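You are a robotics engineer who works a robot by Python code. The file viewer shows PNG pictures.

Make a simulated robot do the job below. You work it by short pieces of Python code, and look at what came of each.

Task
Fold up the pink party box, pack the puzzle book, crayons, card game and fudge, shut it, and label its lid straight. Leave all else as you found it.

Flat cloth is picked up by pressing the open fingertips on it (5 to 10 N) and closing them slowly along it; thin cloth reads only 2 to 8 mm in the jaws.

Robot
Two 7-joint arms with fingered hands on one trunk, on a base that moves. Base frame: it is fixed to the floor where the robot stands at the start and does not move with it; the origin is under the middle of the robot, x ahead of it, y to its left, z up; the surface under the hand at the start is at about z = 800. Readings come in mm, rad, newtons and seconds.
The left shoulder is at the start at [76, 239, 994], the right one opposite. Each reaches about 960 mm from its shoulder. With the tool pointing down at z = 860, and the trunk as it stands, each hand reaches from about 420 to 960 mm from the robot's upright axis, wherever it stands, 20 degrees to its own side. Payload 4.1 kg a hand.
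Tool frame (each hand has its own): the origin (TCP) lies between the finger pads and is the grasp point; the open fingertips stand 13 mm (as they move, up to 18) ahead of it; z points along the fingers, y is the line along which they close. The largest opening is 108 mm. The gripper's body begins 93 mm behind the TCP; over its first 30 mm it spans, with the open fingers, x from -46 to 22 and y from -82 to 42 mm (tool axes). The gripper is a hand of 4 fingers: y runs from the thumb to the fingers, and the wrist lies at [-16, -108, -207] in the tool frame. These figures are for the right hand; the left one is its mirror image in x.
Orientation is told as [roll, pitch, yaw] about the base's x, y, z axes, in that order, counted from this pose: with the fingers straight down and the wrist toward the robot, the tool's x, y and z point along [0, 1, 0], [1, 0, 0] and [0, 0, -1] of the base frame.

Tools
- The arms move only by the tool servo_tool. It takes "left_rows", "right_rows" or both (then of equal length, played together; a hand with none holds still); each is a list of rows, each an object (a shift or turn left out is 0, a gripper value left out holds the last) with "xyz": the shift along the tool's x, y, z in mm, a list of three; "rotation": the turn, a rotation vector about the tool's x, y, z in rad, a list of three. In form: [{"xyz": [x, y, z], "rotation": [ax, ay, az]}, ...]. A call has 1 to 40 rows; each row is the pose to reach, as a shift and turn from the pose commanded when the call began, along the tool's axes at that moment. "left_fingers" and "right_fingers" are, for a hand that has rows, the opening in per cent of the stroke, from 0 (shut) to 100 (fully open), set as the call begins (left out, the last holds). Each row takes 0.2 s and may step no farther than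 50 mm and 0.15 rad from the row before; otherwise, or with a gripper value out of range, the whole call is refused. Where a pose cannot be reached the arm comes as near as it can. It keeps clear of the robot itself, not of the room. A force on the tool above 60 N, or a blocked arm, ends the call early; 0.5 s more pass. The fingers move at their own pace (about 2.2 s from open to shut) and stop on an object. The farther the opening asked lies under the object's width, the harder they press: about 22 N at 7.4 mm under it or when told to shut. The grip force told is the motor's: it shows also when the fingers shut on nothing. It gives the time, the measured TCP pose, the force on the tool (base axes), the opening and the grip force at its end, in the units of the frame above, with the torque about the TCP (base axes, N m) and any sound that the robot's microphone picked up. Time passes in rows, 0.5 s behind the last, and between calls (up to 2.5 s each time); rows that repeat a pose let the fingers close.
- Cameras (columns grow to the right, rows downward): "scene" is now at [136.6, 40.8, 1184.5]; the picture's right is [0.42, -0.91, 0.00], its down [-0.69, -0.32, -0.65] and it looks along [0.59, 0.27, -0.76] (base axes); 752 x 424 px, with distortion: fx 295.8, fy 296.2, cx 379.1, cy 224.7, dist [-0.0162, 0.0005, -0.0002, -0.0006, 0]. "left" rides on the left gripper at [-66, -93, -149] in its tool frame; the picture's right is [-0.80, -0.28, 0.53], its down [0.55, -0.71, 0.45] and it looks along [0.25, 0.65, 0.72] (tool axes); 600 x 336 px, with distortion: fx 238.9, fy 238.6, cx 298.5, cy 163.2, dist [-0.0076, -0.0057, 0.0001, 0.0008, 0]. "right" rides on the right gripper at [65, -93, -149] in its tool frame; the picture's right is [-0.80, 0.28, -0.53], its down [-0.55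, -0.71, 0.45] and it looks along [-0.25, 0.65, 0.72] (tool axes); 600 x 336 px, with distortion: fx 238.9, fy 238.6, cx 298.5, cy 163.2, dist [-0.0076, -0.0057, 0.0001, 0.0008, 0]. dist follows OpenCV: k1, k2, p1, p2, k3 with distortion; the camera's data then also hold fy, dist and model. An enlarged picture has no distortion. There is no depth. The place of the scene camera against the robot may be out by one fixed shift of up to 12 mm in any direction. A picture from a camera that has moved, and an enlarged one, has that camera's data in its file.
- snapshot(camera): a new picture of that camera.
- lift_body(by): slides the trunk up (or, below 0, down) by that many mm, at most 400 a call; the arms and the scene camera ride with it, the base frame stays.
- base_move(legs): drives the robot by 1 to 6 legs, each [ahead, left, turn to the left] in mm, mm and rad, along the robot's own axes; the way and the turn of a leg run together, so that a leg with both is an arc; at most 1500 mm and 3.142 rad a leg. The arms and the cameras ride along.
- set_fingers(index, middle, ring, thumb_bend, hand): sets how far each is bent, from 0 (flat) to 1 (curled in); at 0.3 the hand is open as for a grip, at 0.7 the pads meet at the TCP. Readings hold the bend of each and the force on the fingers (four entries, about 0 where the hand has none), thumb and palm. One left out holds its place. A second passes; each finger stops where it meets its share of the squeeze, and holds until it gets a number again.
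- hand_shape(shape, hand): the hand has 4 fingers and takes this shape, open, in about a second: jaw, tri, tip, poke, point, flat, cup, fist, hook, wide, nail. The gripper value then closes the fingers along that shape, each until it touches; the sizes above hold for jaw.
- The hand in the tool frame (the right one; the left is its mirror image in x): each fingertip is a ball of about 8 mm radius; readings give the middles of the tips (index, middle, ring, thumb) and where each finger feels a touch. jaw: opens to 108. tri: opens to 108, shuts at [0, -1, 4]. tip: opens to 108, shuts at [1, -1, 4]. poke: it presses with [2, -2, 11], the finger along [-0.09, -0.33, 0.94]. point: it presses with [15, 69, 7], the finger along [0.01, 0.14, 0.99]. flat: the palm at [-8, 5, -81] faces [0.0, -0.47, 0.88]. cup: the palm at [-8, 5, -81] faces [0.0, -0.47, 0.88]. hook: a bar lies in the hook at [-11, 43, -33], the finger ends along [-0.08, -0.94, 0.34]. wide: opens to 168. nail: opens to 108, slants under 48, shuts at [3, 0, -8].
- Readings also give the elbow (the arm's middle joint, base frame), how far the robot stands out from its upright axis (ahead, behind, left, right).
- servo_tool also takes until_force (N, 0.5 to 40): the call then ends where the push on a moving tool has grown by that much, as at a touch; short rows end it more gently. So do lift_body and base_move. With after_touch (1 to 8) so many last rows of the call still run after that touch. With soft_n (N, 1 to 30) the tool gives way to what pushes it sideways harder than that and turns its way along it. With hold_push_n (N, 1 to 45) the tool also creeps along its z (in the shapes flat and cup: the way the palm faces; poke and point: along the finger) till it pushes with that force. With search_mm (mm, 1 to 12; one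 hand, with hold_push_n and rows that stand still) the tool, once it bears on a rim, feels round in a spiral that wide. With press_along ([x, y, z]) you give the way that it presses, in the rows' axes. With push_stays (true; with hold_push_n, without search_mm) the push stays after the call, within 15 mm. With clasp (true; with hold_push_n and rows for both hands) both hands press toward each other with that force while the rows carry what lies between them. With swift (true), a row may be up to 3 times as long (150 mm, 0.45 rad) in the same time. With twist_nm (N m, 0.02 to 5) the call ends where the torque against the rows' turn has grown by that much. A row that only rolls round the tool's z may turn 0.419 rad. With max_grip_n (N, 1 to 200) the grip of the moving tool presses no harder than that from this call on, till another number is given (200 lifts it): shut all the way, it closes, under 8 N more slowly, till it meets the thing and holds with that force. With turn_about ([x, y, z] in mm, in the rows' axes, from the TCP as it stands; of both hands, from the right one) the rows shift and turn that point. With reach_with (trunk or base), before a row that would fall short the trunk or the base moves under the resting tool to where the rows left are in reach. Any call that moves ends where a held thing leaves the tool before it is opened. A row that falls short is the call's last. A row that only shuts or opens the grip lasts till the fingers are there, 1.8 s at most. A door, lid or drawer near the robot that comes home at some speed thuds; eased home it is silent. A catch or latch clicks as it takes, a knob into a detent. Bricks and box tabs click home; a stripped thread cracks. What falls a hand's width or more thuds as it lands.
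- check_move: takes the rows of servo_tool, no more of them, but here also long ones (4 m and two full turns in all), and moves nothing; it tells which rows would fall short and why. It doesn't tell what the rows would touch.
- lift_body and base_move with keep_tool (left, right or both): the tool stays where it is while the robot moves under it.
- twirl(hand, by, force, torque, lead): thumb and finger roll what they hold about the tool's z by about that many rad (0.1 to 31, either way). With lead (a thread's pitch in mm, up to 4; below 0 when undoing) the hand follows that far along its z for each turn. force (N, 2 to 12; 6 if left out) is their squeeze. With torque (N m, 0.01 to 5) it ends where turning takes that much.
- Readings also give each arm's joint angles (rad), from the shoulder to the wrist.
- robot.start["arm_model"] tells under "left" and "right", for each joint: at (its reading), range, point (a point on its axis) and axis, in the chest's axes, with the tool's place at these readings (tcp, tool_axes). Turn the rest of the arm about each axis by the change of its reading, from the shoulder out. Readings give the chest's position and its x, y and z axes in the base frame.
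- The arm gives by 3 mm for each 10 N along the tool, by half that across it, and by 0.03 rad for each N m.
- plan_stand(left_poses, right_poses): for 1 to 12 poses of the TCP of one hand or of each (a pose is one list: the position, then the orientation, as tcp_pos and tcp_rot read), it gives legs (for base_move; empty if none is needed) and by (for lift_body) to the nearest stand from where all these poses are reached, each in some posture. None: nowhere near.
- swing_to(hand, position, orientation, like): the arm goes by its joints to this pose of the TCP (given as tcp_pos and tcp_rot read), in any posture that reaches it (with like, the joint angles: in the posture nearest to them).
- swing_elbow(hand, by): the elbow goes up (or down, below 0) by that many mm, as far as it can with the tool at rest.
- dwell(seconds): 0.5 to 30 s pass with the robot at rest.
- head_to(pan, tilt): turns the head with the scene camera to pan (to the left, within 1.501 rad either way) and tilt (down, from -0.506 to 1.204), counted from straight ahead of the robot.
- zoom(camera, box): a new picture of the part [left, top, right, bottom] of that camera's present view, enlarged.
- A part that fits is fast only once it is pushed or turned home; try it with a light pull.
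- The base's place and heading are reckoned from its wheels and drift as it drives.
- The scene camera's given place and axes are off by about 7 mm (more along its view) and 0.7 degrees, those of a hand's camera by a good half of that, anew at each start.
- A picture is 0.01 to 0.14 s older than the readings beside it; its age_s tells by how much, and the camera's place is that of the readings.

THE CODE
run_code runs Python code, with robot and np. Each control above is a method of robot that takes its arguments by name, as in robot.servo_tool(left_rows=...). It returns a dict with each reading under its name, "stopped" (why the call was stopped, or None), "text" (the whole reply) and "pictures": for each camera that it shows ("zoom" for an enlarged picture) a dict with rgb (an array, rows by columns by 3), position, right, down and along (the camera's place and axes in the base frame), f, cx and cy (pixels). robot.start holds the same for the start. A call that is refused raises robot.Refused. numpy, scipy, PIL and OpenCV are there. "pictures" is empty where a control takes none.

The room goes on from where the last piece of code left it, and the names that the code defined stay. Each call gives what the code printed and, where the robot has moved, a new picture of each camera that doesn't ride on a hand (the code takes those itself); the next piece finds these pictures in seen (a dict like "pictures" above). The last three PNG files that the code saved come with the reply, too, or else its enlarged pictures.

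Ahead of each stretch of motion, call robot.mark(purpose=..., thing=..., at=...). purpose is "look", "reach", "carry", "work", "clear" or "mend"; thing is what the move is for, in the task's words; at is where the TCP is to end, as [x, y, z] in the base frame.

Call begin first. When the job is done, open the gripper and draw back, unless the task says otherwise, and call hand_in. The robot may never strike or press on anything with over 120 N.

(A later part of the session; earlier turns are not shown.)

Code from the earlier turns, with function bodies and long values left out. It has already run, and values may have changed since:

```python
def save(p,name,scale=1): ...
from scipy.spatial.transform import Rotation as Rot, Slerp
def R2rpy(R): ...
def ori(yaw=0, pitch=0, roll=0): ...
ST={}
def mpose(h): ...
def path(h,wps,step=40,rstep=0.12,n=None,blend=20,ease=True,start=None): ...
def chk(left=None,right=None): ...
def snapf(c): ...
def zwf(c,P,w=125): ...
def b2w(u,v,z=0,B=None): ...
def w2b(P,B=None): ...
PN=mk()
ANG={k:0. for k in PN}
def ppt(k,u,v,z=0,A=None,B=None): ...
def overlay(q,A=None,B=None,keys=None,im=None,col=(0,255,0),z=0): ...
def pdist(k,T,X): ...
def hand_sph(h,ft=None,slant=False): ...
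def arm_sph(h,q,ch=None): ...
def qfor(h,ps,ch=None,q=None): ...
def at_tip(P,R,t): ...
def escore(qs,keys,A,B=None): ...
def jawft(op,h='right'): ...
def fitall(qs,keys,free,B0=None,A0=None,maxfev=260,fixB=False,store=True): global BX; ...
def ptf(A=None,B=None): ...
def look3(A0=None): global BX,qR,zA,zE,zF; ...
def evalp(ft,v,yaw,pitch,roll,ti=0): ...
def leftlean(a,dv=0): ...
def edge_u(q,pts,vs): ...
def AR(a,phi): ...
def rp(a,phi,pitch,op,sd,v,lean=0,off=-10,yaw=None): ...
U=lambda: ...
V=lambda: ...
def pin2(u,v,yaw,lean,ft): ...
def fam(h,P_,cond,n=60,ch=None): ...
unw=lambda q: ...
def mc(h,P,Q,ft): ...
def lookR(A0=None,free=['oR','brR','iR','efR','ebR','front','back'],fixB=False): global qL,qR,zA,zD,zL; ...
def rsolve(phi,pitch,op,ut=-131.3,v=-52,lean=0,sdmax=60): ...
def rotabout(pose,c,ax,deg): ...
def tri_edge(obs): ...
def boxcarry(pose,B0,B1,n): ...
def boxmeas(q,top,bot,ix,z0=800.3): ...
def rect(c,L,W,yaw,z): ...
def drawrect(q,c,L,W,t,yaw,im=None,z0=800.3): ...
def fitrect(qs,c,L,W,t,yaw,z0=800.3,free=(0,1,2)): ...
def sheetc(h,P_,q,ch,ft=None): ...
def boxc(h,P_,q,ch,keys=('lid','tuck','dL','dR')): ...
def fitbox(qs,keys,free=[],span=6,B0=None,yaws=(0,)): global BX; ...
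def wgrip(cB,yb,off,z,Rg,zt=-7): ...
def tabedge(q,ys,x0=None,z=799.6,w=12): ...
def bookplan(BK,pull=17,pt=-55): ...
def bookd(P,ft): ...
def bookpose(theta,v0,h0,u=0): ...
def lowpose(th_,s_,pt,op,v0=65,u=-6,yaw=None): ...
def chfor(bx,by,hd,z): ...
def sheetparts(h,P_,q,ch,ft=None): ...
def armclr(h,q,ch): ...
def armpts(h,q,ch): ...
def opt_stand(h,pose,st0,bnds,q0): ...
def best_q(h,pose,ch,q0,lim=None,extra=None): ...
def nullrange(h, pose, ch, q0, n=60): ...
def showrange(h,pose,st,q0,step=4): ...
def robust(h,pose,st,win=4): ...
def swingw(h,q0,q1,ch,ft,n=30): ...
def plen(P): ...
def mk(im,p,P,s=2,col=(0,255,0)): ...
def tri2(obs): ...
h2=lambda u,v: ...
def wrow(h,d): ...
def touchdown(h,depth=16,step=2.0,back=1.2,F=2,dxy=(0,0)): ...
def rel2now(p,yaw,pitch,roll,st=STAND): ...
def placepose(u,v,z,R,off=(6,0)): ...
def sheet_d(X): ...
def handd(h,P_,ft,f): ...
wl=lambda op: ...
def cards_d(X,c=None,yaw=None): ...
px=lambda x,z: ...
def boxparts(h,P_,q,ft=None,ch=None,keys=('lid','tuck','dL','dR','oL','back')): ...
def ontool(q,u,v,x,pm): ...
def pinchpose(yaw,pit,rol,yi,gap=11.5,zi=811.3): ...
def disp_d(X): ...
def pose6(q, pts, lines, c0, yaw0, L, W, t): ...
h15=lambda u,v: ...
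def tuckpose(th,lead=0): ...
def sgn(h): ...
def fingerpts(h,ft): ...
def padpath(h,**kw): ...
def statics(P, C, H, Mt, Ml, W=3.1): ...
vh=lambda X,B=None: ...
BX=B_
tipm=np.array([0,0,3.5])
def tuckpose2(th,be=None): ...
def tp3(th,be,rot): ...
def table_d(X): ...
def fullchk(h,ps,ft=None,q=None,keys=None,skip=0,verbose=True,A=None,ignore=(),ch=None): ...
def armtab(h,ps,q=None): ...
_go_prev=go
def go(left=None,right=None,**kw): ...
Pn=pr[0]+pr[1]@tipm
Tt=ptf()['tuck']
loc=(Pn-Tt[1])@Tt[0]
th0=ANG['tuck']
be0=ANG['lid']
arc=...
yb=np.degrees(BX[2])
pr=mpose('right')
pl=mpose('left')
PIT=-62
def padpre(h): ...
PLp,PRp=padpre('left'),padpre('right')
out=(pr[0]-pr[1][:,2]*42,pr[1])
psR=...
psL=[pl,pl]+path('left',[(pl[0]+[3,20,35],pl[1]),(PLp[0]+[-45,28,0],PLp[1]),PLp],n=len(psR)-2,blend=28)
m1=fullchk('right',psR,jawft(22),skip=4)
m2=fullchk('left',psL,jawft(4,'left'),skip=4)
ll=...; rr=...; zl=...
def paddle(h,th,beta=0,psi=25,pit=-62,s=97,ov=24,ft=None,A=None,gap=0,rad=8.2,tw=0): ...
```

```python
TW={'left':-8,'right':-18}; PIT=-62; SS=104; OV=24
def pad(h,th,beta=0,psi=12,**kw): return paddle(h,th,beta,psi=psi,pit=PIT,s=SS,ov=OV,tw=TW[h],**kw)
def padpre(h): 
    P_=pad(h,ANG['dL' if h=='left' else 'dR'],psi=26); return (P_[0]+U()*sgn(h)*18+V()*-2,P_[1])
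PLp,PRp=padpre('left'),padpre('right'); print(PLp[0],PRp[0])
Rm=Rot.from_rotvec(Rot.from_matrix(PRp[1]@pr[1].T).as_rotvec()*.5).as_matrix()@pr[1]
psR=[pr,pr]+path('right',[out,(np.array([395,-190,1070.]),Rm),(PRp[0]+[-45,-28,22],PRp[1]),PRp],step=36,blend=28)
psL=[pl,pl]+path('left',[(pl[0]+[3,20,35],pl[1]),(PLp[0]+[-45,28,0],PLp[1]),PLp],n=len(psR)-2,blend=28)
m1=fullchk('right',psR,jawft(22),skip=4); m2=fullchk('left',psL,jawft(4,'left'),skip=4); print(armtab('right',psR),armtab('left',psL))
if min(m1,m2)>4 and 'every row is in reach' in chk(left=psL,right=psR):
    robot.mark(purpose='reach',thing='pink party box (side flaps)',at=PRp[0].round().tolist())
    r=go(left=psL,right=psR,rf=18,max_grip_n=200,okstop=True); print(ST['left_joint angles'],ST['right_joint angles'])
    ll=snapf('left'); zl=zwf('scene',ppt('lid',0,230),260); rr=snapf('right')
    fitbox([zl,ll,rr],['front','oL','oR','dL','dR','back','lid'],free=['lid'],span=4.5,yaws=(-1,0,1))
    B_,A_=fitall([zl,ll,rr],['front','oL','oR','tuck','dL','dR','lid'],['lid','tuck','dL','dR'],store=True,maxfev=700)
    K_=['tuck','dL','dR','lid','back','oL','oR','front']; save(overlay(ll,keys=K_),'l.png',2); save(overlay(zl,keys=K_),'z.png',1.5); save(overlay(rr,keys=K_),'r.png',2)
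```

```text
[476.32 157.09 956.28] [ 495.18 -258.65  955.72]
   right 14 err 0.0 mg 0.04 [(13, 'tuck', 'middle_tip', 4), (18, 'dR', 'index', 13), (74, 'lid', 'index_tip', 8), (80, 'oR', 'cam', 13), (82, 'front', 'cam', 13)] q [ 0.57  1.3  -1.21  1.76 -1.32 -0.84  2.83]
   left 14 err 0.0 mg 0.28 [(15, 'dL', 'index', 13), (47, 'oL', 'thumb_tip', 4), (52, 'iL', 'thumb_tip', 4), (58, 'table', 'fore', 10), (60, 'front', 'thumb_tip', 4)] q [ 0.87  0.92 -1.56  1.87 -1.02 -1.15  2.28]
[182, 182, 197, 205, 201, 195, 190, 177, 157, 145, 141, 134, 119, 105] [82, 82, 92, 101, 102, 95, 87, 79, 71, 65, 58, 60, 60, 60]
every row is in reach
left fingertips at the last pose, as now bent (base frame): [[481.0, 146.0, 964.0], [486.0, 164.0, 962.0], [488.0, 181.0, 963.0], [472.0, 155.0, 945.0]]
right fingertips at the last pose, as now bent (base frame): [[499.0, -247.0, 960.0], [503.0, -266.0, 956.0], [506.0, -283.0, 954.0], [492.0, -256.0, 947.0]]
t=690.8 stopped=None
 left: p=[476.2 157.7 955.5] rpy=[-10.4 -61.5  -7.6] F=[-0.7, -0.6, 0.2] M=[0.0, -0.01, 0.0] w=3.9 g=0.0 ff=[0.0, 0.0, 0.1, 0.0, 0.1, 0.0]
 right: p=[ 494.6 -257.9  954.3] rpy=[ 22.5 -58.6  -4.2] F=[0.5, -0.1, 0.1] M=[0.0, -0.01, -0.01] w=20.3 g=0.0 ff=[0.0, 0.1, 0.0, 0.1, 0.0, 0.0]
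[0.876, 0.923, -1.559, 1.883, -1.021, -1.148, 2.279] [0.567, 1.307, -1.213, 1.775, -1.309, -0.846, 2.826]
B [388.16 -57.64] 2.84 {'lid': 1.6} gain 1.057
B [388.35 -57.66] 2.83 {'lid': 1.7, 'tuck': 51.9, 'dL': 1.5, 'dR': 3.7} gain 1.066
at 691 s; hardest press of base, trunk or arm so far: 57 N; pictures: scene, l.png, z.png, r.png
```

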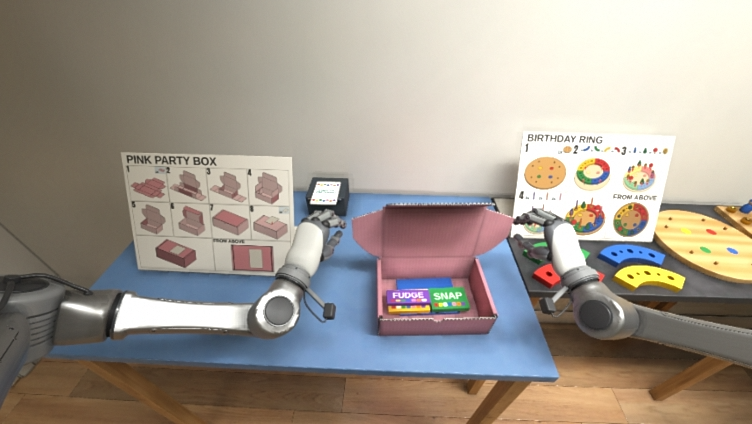

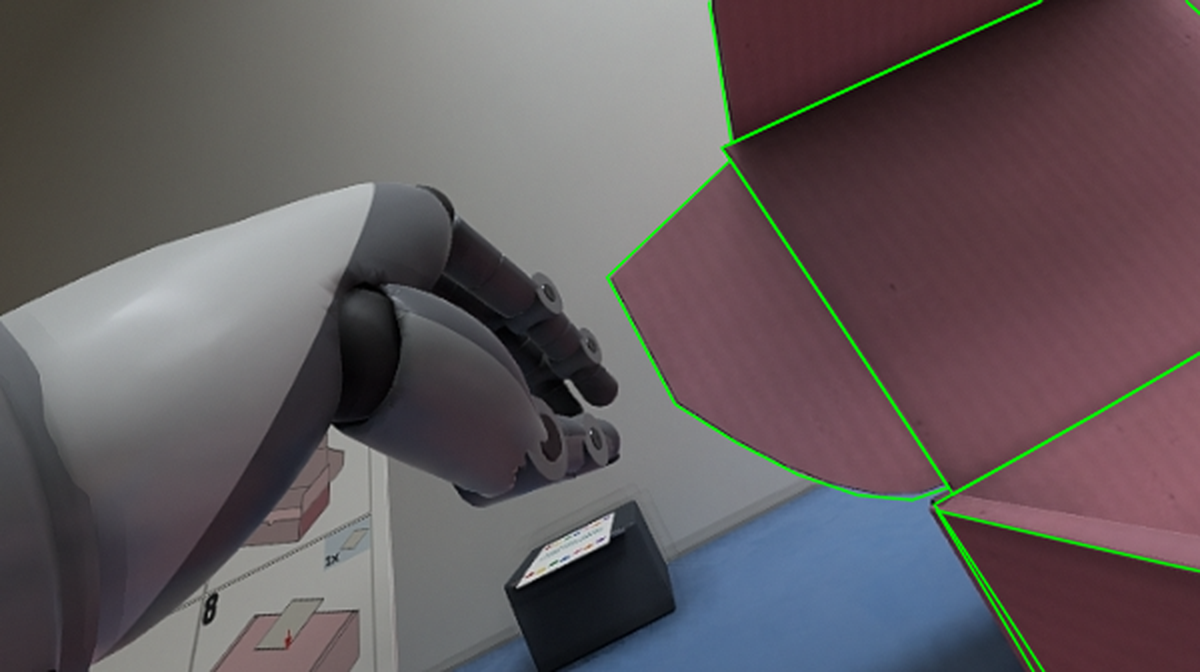

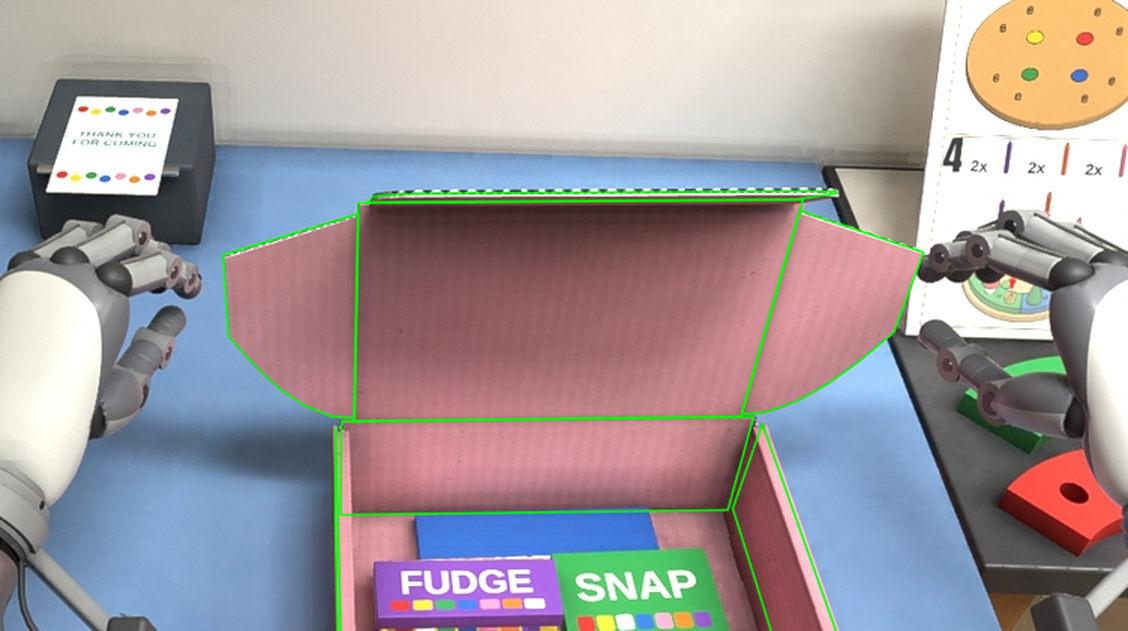

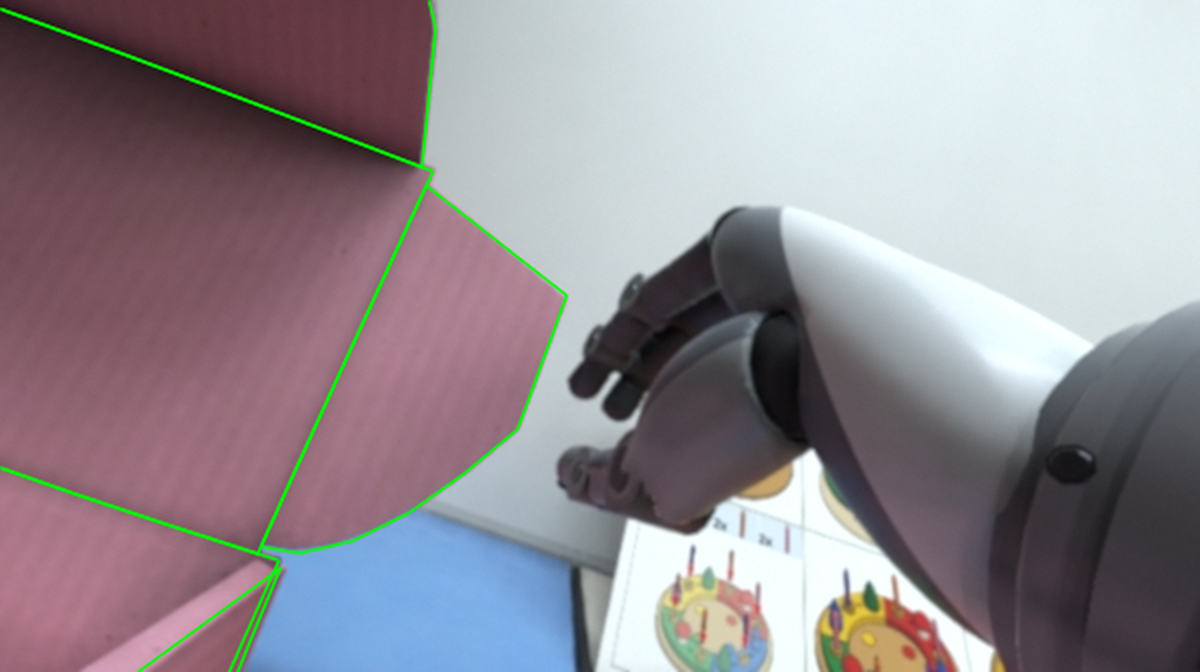

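```python
yb=np.degrees(BX[2]); A0=dict(ANG)
def padseq(h,ths,beta=0): return [pad(h,t,beta,psi=np.interp(t,[0,35,95],[26,14,12])) for t in ths]
ths=[4,9,15,22,29,36,43,50]
def lead(h):
    P0=padseq(h,[4])[0]; pm=mpose(h); return [(pm[0]+(P0[0]+U()*sgn(h)*2-pm[0])*k,P0[1]) for k in(.35,.75,1)]
psL=lead('left')+padseq('left',ths); psR=lead('right')+padseq('right',ths)
AA=[{'dL':t,'dR':t} for t in [3,3,3]+ths]
m1=fullchk('left',psL,jawft(4,'left'),A=AA,ignore=[('dL','index')]); m2=fullchk('right',psR,jawft(4),A=AA,ignore=[('dR','index')])
def look(free=('lid','dL','dR'),A0=None,keys=('front','oL','oR','tuck','dL','dR','lid'),fixB=False,store=True,zc=None):
    global ll,zl,rr
    ll=snapf('left'); rr=snapf('right'); zl=zwf('scene',b2w(0,30,130) if zc is None else zc,260)
    B_,A_=fitall([zl,ll,rr],list(keys),list(free),A0=A0,store=store,maxfev=700,fixB=fixB)
    K_=['tuck','dL','dR','lid','back','oL','oR','front']; save(overlay(ll,A=A_,B=B_,keys=K_),'l.png',2); save(overlay(rr,A=A_,B=B_,keys=K_),'r.png',2); save(overlay(zl,A=A_,B=B_,keys=K_),'z.png',1.5); return B_,A_
if min(m1,m2)>-1 and 'every row is in reach' in chk(left=psL,right=psR):
    robot.mark(purpose='work',thing='pink party box (fold the side flaps)',at=padseq('right',[95])[0][0].round().tolist())
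    r=go(left=psL+[psL[-1]],right=psR+[psR[-1]],rf=4)
    B_,A_=look(A0={'dL':48,'dR':48},store=False)
```

```text
left 11 err 0.002 mg 0.46 [(6, 'dL', 'thumb_tip', 10), (50, 'lid', 'index_tip', 10), (54, 'table', 'fore', 7), (68, 'front', 'cam', 7), (69, 'oL', 'cam', 7)] q [ 0.8   0.7  -1.54  1.98 -0.93 -1.52  1.95]
   right 11 err 0.002 mg 0.22 [(1, 'dR', 'thumb_tip', 8), (50, 'lid', 'index_tip', 10), (63, 'table', 'fore', 10), (68, 'front', 'cam', 6), (68, 'oR', 'cam', 5)] q [ 0.48  1.19 -1.22  2.03 -1.04 -1.19  2.33]
every row is in reach
left fingertips at the last pose, as now bent (base frame): [[435.0, 103.0, 968.0], [437.0, 122.0, 966.0], [435.0, 140.0, 966.0], [425.0, 110.0, 949.0]]
right fingertips at the last pose, as now bent (base frame): [[455.0, -215.0, 973.0], [456.0, -234.0, 970.0], [453.0, -251.0, 969.0], [437.0, -220.0, 942.0]]
t=693.6 stopped=None
 left: p=[429.2 112.2 961.6] rpy=[-11.6 -61.1   5.7] F=[-0.5, 3.1, 1.7] M=[-0.14, 0.0, -0.08] w=3.4 g=0.2 ff=[3.0, 0.1, 0.0, 0.1, 0.0, 0.0]
 right: p=[ 444.6 -225.6  961.1] rpy=[ 22.4 -58.5 -17.1] F=[-0.4, -2.6, 1.1] M=[0.12, -0.01, 0.07] w=5.4 g=0.1 ff=[2.6, 0.0, 0.0, 0.0, 0.1, 0.0]
  >left_touch: [[-18.1, 21.7, -20.9], -, -, -]
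  >right_touch: [[17.5, 21.1, -19.3], -, -, -]
B [390.81 -58.95] 2.7 {'lid': 2.8, 'dL': 49.2, 'dR': 43.6} gain 1.186
at 694 s; hardest press of base, trunk or arm so far: 57 N; pictures: scene, l.png, r.png, z.png
```

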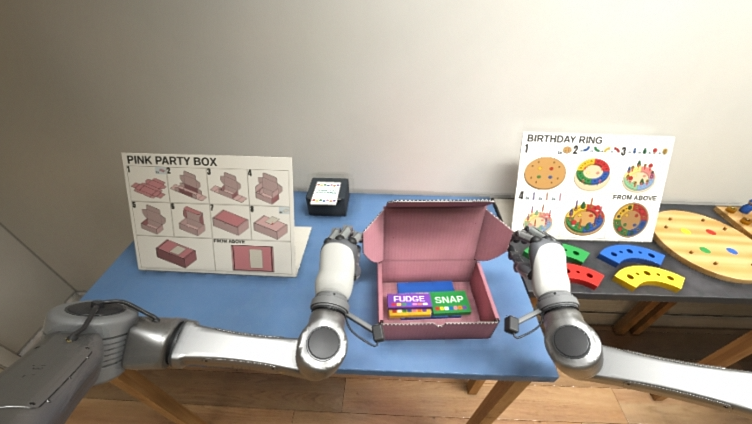

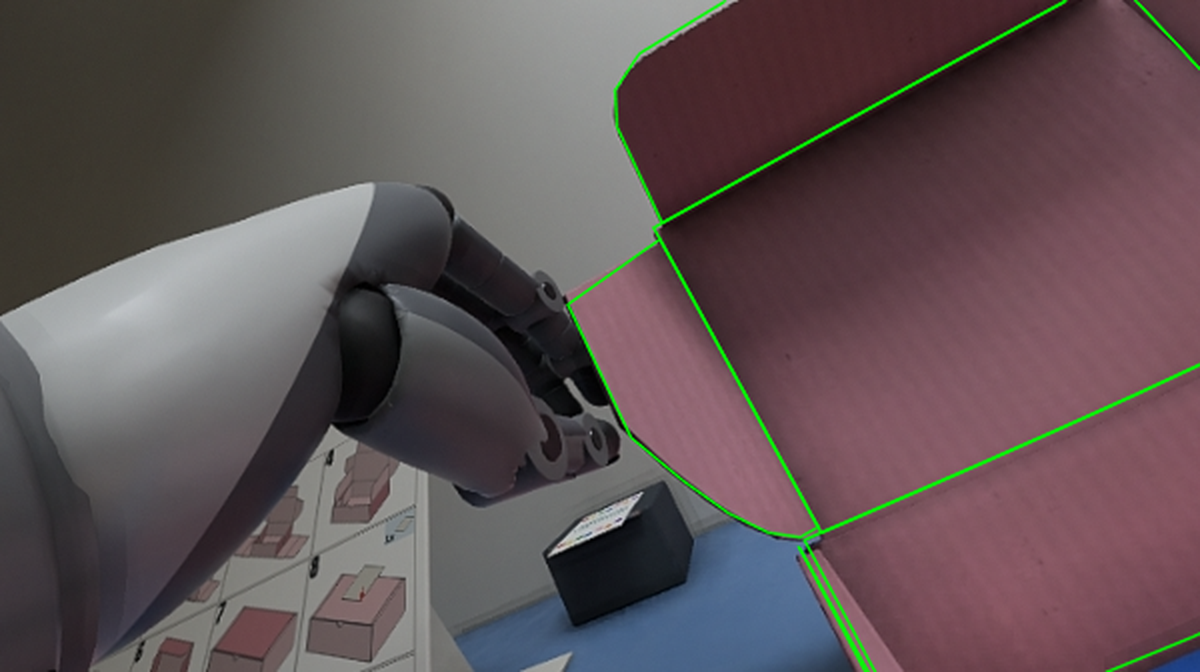

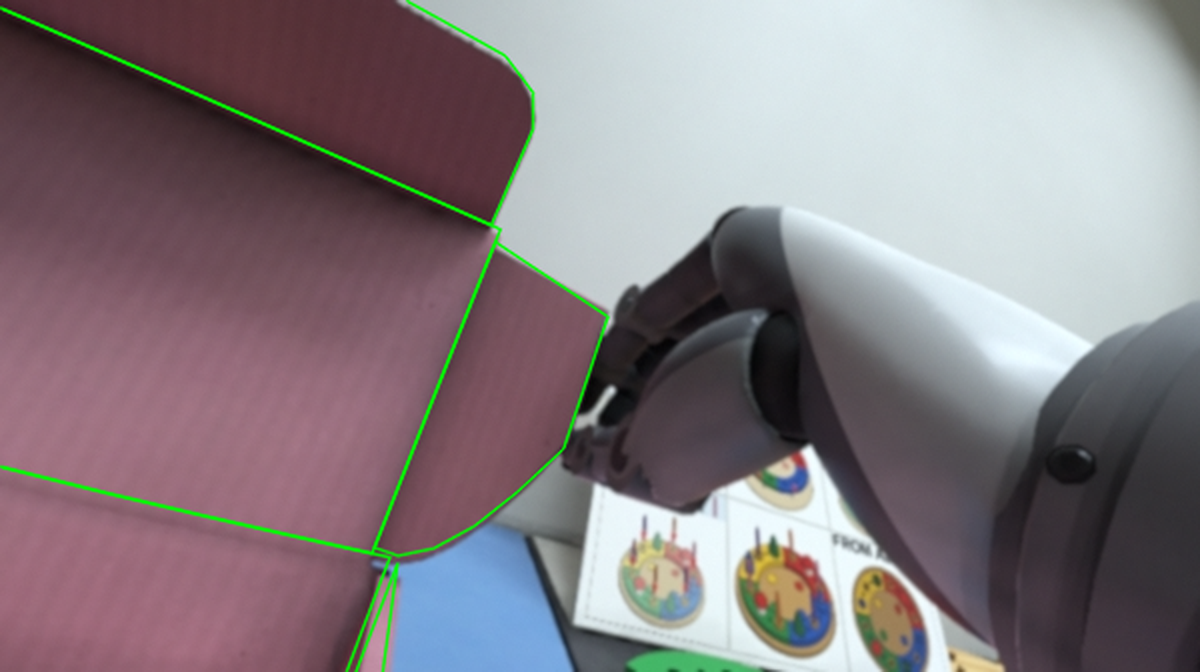

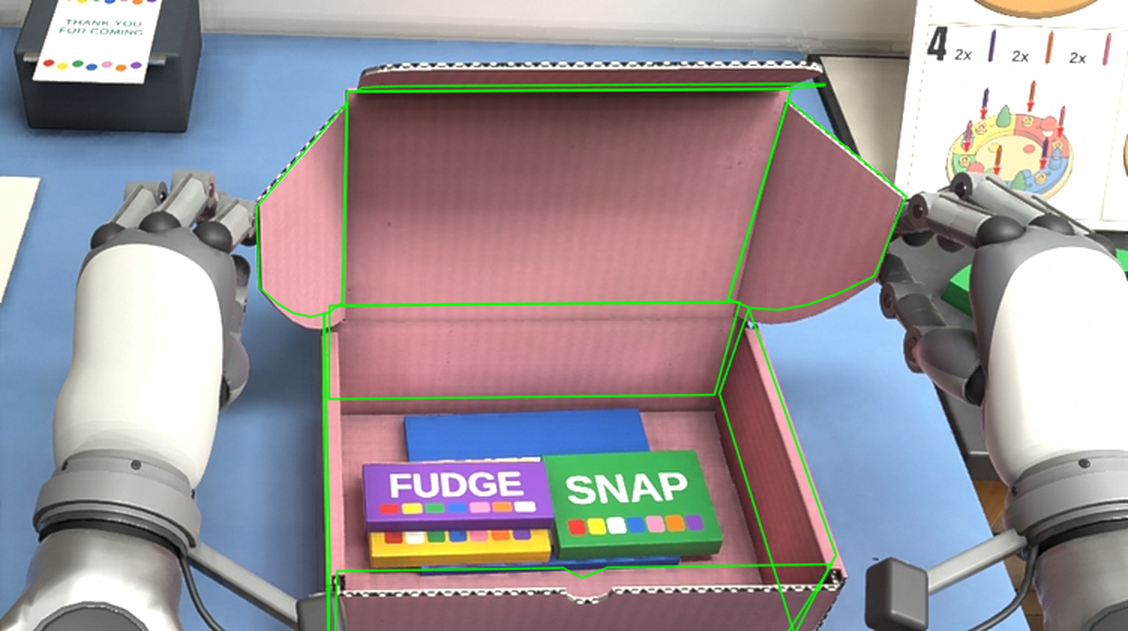

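```python
ANG.update(dL=48,dR=45); zb=zwf('scene',b2w(0,-20,60),220)
fitbox([zb,rr,ll],['front','oL','oR','brL','brR','back'],span=9,B0=[378,-58,np.radians(2.8)],yaws=(-1,0,1))
best=[]
for be in(-8,-4,0,4):
    B_,A_=fitall([zl,ll,rr],['tuck','dL','dR','lid'],['lid','tuck','dL','dR'],A0={'lid':be},fixB=True,store=False,maxfev=400); best.append((escore([zl,ll,rr],['tuck','dL','dR','lid'],A_),A_))
ANG.update({k:float(v) for k,v in max(best,key=lambda b:b[0])[1].items()})
B_,A_=look(free=('lid','tuck','dL','dR','back'),keys=('front','oL','oR','tuck','dL','dR','lid','back'),zc=b2w(0,20,110))
```

```text
B [379.33 -59.77] 2.97 {} gain 1.009
B [379.33 -59.77] 2.97 {'lid': -2.3, 'tuck': 53.3, 'dL': 49.0, 'dR': 43.3} gain 1.721
B [379.33 -59.77] 2.97 {'lid': -2.4, 'tuck': 51.2, 'dL': 49.5, 'dR': 45.8} gain 1.243
B [379.33 -59.77] 2.97 {'lid': -2.5, 'tuck': 51.5, 'dL': 49.8, 'dR': 46.2} gain 1.5
B [379.33 -59.77] 2.97 {'lid': -2.4, 'tuck': 53.6, 'dL': 50.0, 'dR': 47.3} gain 2.13
B [379.49 -59.69] 3.02 {'lid': -2.5, 'tuck': 51.0, 'dL': 49.7, 'dR': 45.5, 'back': 84.9} gain 1.004
at 694 s; hardest press of base, trunk or arm so far: 57 N; pictures: l.png, r.png, z.png
```

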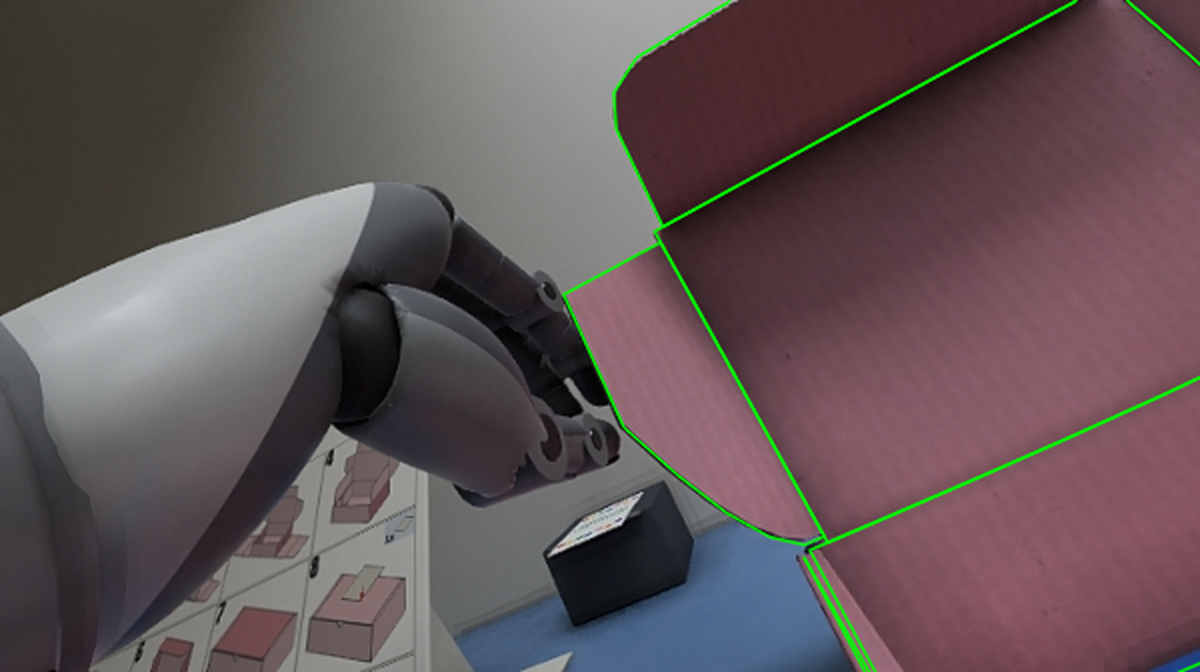

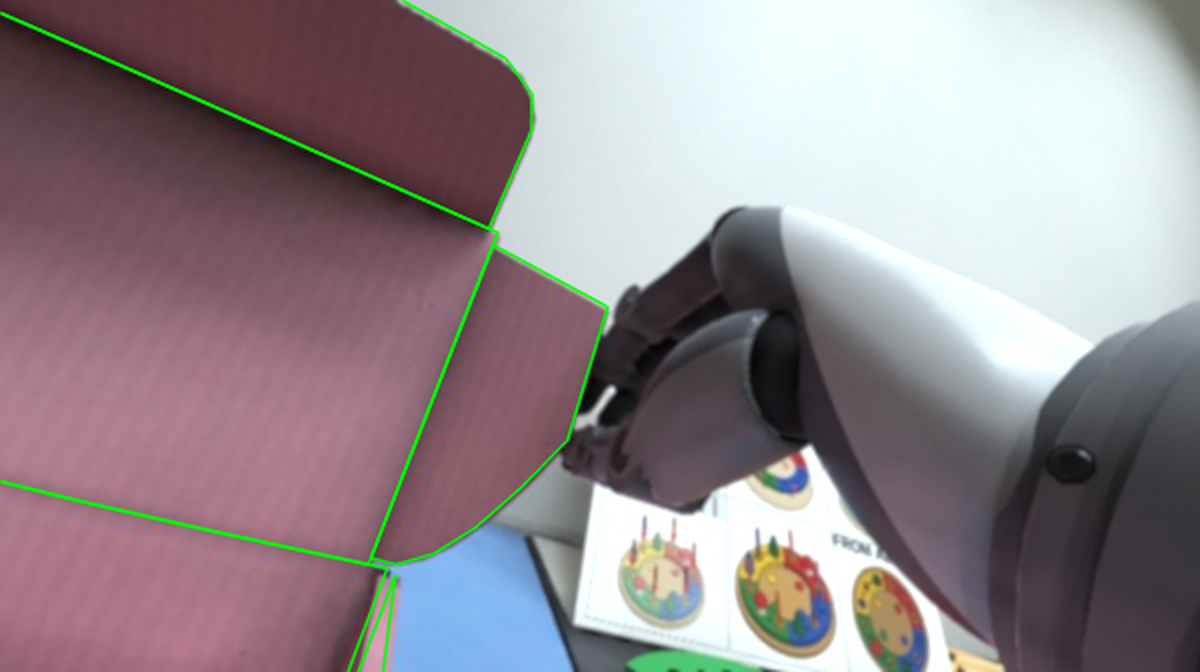

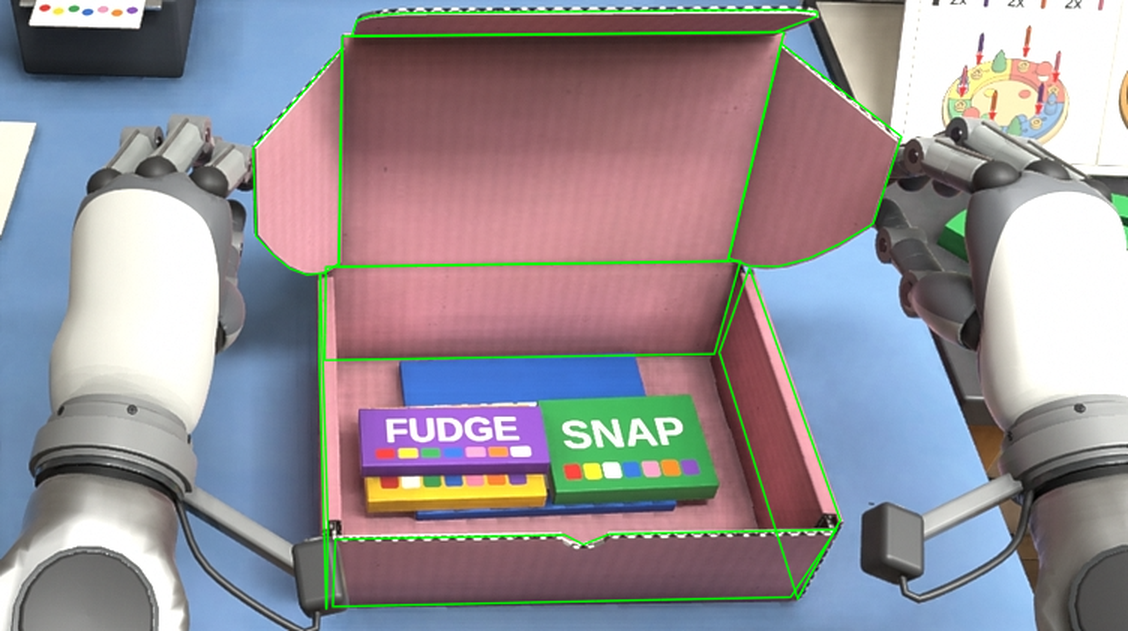

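```python
import inspect
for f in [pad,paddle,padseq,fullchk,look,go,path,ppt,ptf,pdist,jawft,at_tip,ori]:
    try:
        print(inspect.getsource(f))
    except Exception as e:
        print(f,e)
print(PN)
print(ANG,BX,yb)
```

```text
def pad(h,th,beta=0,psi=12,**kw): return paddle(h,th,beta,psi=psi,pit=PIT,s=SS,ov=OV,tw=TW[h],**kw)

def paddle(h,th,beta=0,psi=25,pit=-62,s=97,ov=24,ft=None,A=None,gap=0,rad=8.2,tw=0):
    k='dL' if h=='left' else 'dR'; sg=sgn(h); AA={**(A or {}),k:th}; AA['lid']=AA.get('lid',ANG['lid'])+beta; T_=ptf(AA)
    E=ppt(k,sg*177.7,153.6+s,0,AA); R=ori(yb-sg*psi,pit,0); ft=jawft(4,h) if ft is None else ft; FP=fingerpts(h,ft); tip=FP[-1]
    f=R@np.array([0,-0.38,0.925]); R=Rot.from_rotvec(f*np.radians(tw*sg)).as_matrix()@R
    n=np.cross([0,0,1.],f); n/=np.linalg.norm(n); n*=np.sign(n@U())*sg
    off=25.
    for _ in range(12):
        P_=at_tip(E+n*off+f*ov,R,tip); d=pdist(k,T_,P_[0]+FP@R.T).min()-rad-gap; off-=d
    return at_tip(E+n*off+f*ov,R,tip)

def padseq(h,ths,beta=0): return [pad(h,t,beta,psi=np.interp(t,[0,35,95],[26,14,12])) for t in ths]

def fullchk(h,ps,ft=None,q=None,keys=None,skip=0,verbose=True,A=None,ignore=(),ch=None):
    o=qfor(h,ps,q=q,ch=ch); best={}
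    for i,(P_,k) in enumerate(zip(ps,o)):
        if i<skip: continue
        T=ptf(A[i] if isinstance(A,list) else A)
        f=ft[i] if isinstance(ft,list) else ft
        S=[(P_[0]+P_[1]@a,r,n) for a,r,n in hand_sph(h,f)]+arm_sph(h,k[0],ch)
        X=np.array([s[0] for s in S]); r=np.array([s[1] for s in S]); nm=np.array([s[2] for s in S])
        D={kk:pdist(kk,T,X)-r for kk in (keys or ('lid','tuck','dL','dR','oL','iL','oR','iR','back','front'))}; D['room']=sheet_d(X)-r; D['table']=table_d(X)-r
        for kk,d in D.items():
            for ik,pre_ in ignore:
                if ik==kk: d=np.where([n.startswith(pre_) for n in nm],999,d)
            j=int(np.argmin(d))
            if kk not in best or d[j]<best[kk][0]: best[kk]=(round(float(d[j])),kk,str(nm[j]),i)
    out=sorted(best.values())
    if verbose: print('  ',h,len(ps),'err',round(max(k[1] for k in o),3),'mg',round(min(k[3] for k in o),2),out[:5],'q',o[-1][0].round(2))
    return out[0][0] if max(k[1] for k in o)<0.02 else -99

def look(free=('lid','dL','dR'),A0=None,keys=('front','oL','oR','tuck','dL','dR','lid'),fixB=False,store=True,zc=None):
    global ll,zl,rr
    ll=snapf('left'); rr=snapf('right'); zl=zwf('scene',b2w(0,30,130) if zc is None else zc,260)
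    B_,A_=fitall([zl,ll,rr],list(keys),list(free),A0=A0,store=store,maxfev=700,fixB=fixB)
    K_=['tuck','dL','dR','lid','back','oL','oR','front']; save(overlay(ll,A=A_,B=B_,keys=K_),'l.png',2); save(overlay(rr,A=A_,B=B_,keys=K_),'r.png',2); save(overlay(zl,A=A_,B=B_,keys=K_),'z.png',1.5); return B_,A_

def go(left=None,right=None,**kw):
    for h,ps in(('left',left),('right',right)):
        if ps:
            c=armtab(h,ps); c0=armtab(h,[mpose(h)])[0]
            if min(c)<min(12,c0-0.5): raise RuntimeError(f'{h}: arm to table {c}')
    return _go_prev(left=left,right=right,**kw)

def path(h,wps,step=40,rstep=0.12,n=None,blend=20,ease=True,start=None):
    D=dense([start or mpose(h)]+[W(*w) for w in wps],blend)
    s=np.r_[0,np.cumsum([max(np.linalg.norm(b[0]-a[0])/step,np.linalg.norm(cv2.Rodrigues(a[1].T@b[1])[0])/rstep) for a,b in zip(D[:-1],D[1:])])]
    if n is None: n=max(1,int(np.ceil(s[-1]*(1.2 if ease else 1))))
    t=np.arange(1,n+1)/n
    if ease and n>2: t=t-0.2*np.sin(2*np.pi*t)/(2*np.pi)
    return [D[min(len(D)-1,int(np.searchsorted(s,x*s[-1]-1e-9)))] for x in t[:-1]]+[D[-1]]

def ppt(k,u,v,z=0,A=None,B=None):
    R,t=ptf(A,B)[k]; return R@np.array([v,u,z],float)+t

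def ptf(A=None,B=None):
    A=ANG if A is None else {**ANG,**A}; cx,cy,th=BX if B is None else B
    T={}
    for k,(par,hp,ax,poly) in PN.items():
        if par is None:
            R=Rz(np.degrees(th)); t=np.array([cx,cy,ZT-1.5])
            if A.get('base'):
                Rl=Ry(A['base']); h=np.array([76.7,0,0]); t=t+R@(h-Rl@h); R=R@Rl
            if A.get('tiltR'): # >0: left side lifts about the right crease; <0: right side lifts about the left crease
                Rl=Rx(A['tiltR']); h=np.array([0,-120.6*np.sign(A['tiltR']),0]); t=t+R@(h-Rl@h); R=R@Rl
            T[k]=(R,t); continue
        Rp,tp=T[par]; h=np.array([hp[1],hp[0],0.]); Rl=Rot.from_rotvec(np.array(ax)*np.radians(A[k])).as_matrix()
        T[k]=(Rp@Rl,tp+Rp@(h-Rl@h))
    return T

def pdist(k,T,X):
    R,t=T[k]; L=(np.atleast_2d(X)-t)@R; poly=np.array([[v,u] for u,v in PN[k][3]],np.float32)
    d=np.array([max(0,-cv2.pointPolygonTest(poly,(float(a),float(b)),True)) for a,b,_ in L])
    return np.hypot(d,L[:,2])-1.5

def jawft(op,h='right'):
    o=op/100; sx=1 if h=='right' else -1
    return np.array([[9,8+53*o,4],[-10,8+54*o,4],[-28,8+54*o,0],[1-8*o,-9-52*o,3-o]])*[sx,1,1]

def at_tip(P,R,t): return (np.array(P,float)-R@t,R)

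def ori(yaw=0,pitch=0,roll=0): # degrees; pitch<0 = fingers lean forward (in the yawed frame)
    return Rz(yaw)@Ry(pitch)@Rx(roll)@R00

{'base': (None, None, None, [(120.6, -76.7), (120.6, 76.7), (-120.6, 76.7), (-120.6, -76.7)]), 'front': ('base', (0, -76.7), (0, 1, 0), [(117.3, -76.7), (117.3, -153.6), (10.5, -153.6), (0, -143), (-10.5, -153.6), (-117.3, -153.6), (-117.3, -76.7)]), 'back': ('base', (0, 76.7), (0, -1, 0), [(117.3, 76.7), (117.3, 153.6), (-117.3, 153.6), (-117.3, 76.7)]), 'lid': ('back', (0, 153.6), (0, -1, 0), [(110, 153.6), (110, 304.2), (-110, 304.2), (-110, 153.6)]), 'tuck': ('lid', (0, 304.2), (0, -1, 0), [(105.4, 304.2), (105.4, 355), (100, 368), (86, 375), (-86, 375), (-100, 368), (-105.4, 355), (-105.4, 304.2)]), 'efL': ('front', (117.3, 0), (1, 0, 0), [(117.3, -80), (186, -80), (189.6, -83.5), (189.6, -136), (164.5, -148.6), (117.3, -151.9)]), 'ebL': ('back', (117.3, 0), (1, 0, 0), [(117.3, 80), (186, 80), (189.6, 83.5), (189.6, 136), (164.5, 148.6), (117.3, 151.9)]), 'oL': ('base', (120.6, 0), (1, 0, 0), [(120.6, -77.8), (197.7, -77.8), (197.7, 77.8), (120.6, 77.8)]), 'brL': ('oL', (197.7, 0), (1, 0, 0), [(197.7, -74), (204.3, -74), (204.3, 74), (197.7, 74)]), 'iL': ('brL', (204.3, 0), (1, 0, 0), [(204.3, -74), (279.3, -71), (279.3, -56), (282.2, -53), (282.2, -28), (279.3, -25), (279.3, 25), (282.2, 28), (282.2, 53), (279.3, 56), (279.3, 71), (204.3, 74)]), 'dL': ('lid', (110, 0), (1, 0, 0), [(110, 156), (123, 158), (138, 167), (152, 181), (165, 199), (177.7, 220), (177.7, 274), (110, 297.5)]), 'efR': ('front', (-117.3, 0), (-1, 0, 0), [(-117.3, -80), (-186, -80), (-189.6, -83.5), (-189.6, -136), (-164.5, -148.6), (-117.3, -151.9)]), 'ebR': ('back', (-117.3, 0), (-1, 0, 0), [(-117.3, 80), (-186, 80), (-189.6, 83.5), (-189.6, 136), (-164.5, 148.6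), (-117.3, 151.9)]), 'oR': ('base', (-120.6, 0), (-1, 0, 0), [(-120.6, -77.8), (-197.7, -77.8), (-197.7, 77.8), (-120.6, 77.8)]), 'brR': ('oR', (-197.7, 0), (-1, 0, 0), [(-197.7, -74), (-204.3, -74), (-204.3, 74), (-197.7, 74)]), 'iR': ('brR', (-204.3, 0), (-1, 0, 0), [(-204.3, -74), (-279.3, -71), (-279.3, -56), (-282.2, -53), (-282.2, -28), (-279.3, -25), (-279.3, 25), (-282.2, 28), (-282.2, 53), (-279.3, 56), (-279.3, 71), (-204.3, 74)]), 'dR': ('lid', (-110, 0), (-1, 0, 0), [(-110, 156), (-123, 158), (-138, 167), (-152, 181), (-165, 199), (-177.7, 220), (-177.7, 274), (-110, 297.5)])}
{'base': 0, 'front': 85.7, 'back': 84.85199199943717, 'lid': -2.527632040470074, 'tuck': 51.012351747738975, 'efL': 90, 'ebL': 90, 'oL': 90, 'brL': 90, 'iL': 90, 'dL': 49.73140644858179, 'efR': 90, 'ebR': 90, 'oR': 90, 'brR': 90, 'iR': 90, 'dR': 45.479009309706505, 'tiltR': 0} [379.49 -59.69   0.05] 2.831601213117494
at 694 s; hardest press of base, trunk or arm so far: 57 N; pictures: none, as the robot has not moved
```

```python
yb=np.degrees(BX[2])
r_=look()
print(r_[0],{k:round(r_[1][k],1) for k in ('lid','dL','dR','tuck','back')})
for h,th0 in(('left',50),('right',46)):
    k='dL' if h=='left' else 'dR'
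    ths=[th0,57,67,76,84,90,95]
    ps=padseq(h,ths)
    print(h,'now',mpose(h)[0].round(1))
    for t,p in zip(ths,ps): print(t,p[0].round(1),w2b(p[0]).round(1),np.degrees(R2rpy(p[1])).round(1))
    fullchk(h,ps,ft=jawft(4,h),A=[{k:t} for t in ths],ignore=[(k,'index')])
```

```text
B [379.52 -59.68] 3.02 {'lid': -2.5, 'dL': 49.8, 'dR': 45.7} gain 1.0
Traceback (most recent call last):
  File "code323", line 3, in <module>
    print(r_[0],{k:round(r_[1][k],1) for k in ('lid','dL','dR','tuck','back')})
                         ~~~~~^^^
KeyError: 'tuck'
at 694 s; hardest press of base, trunk or arm so far: 57 N; pictures: l.png, r.png, z.png
```

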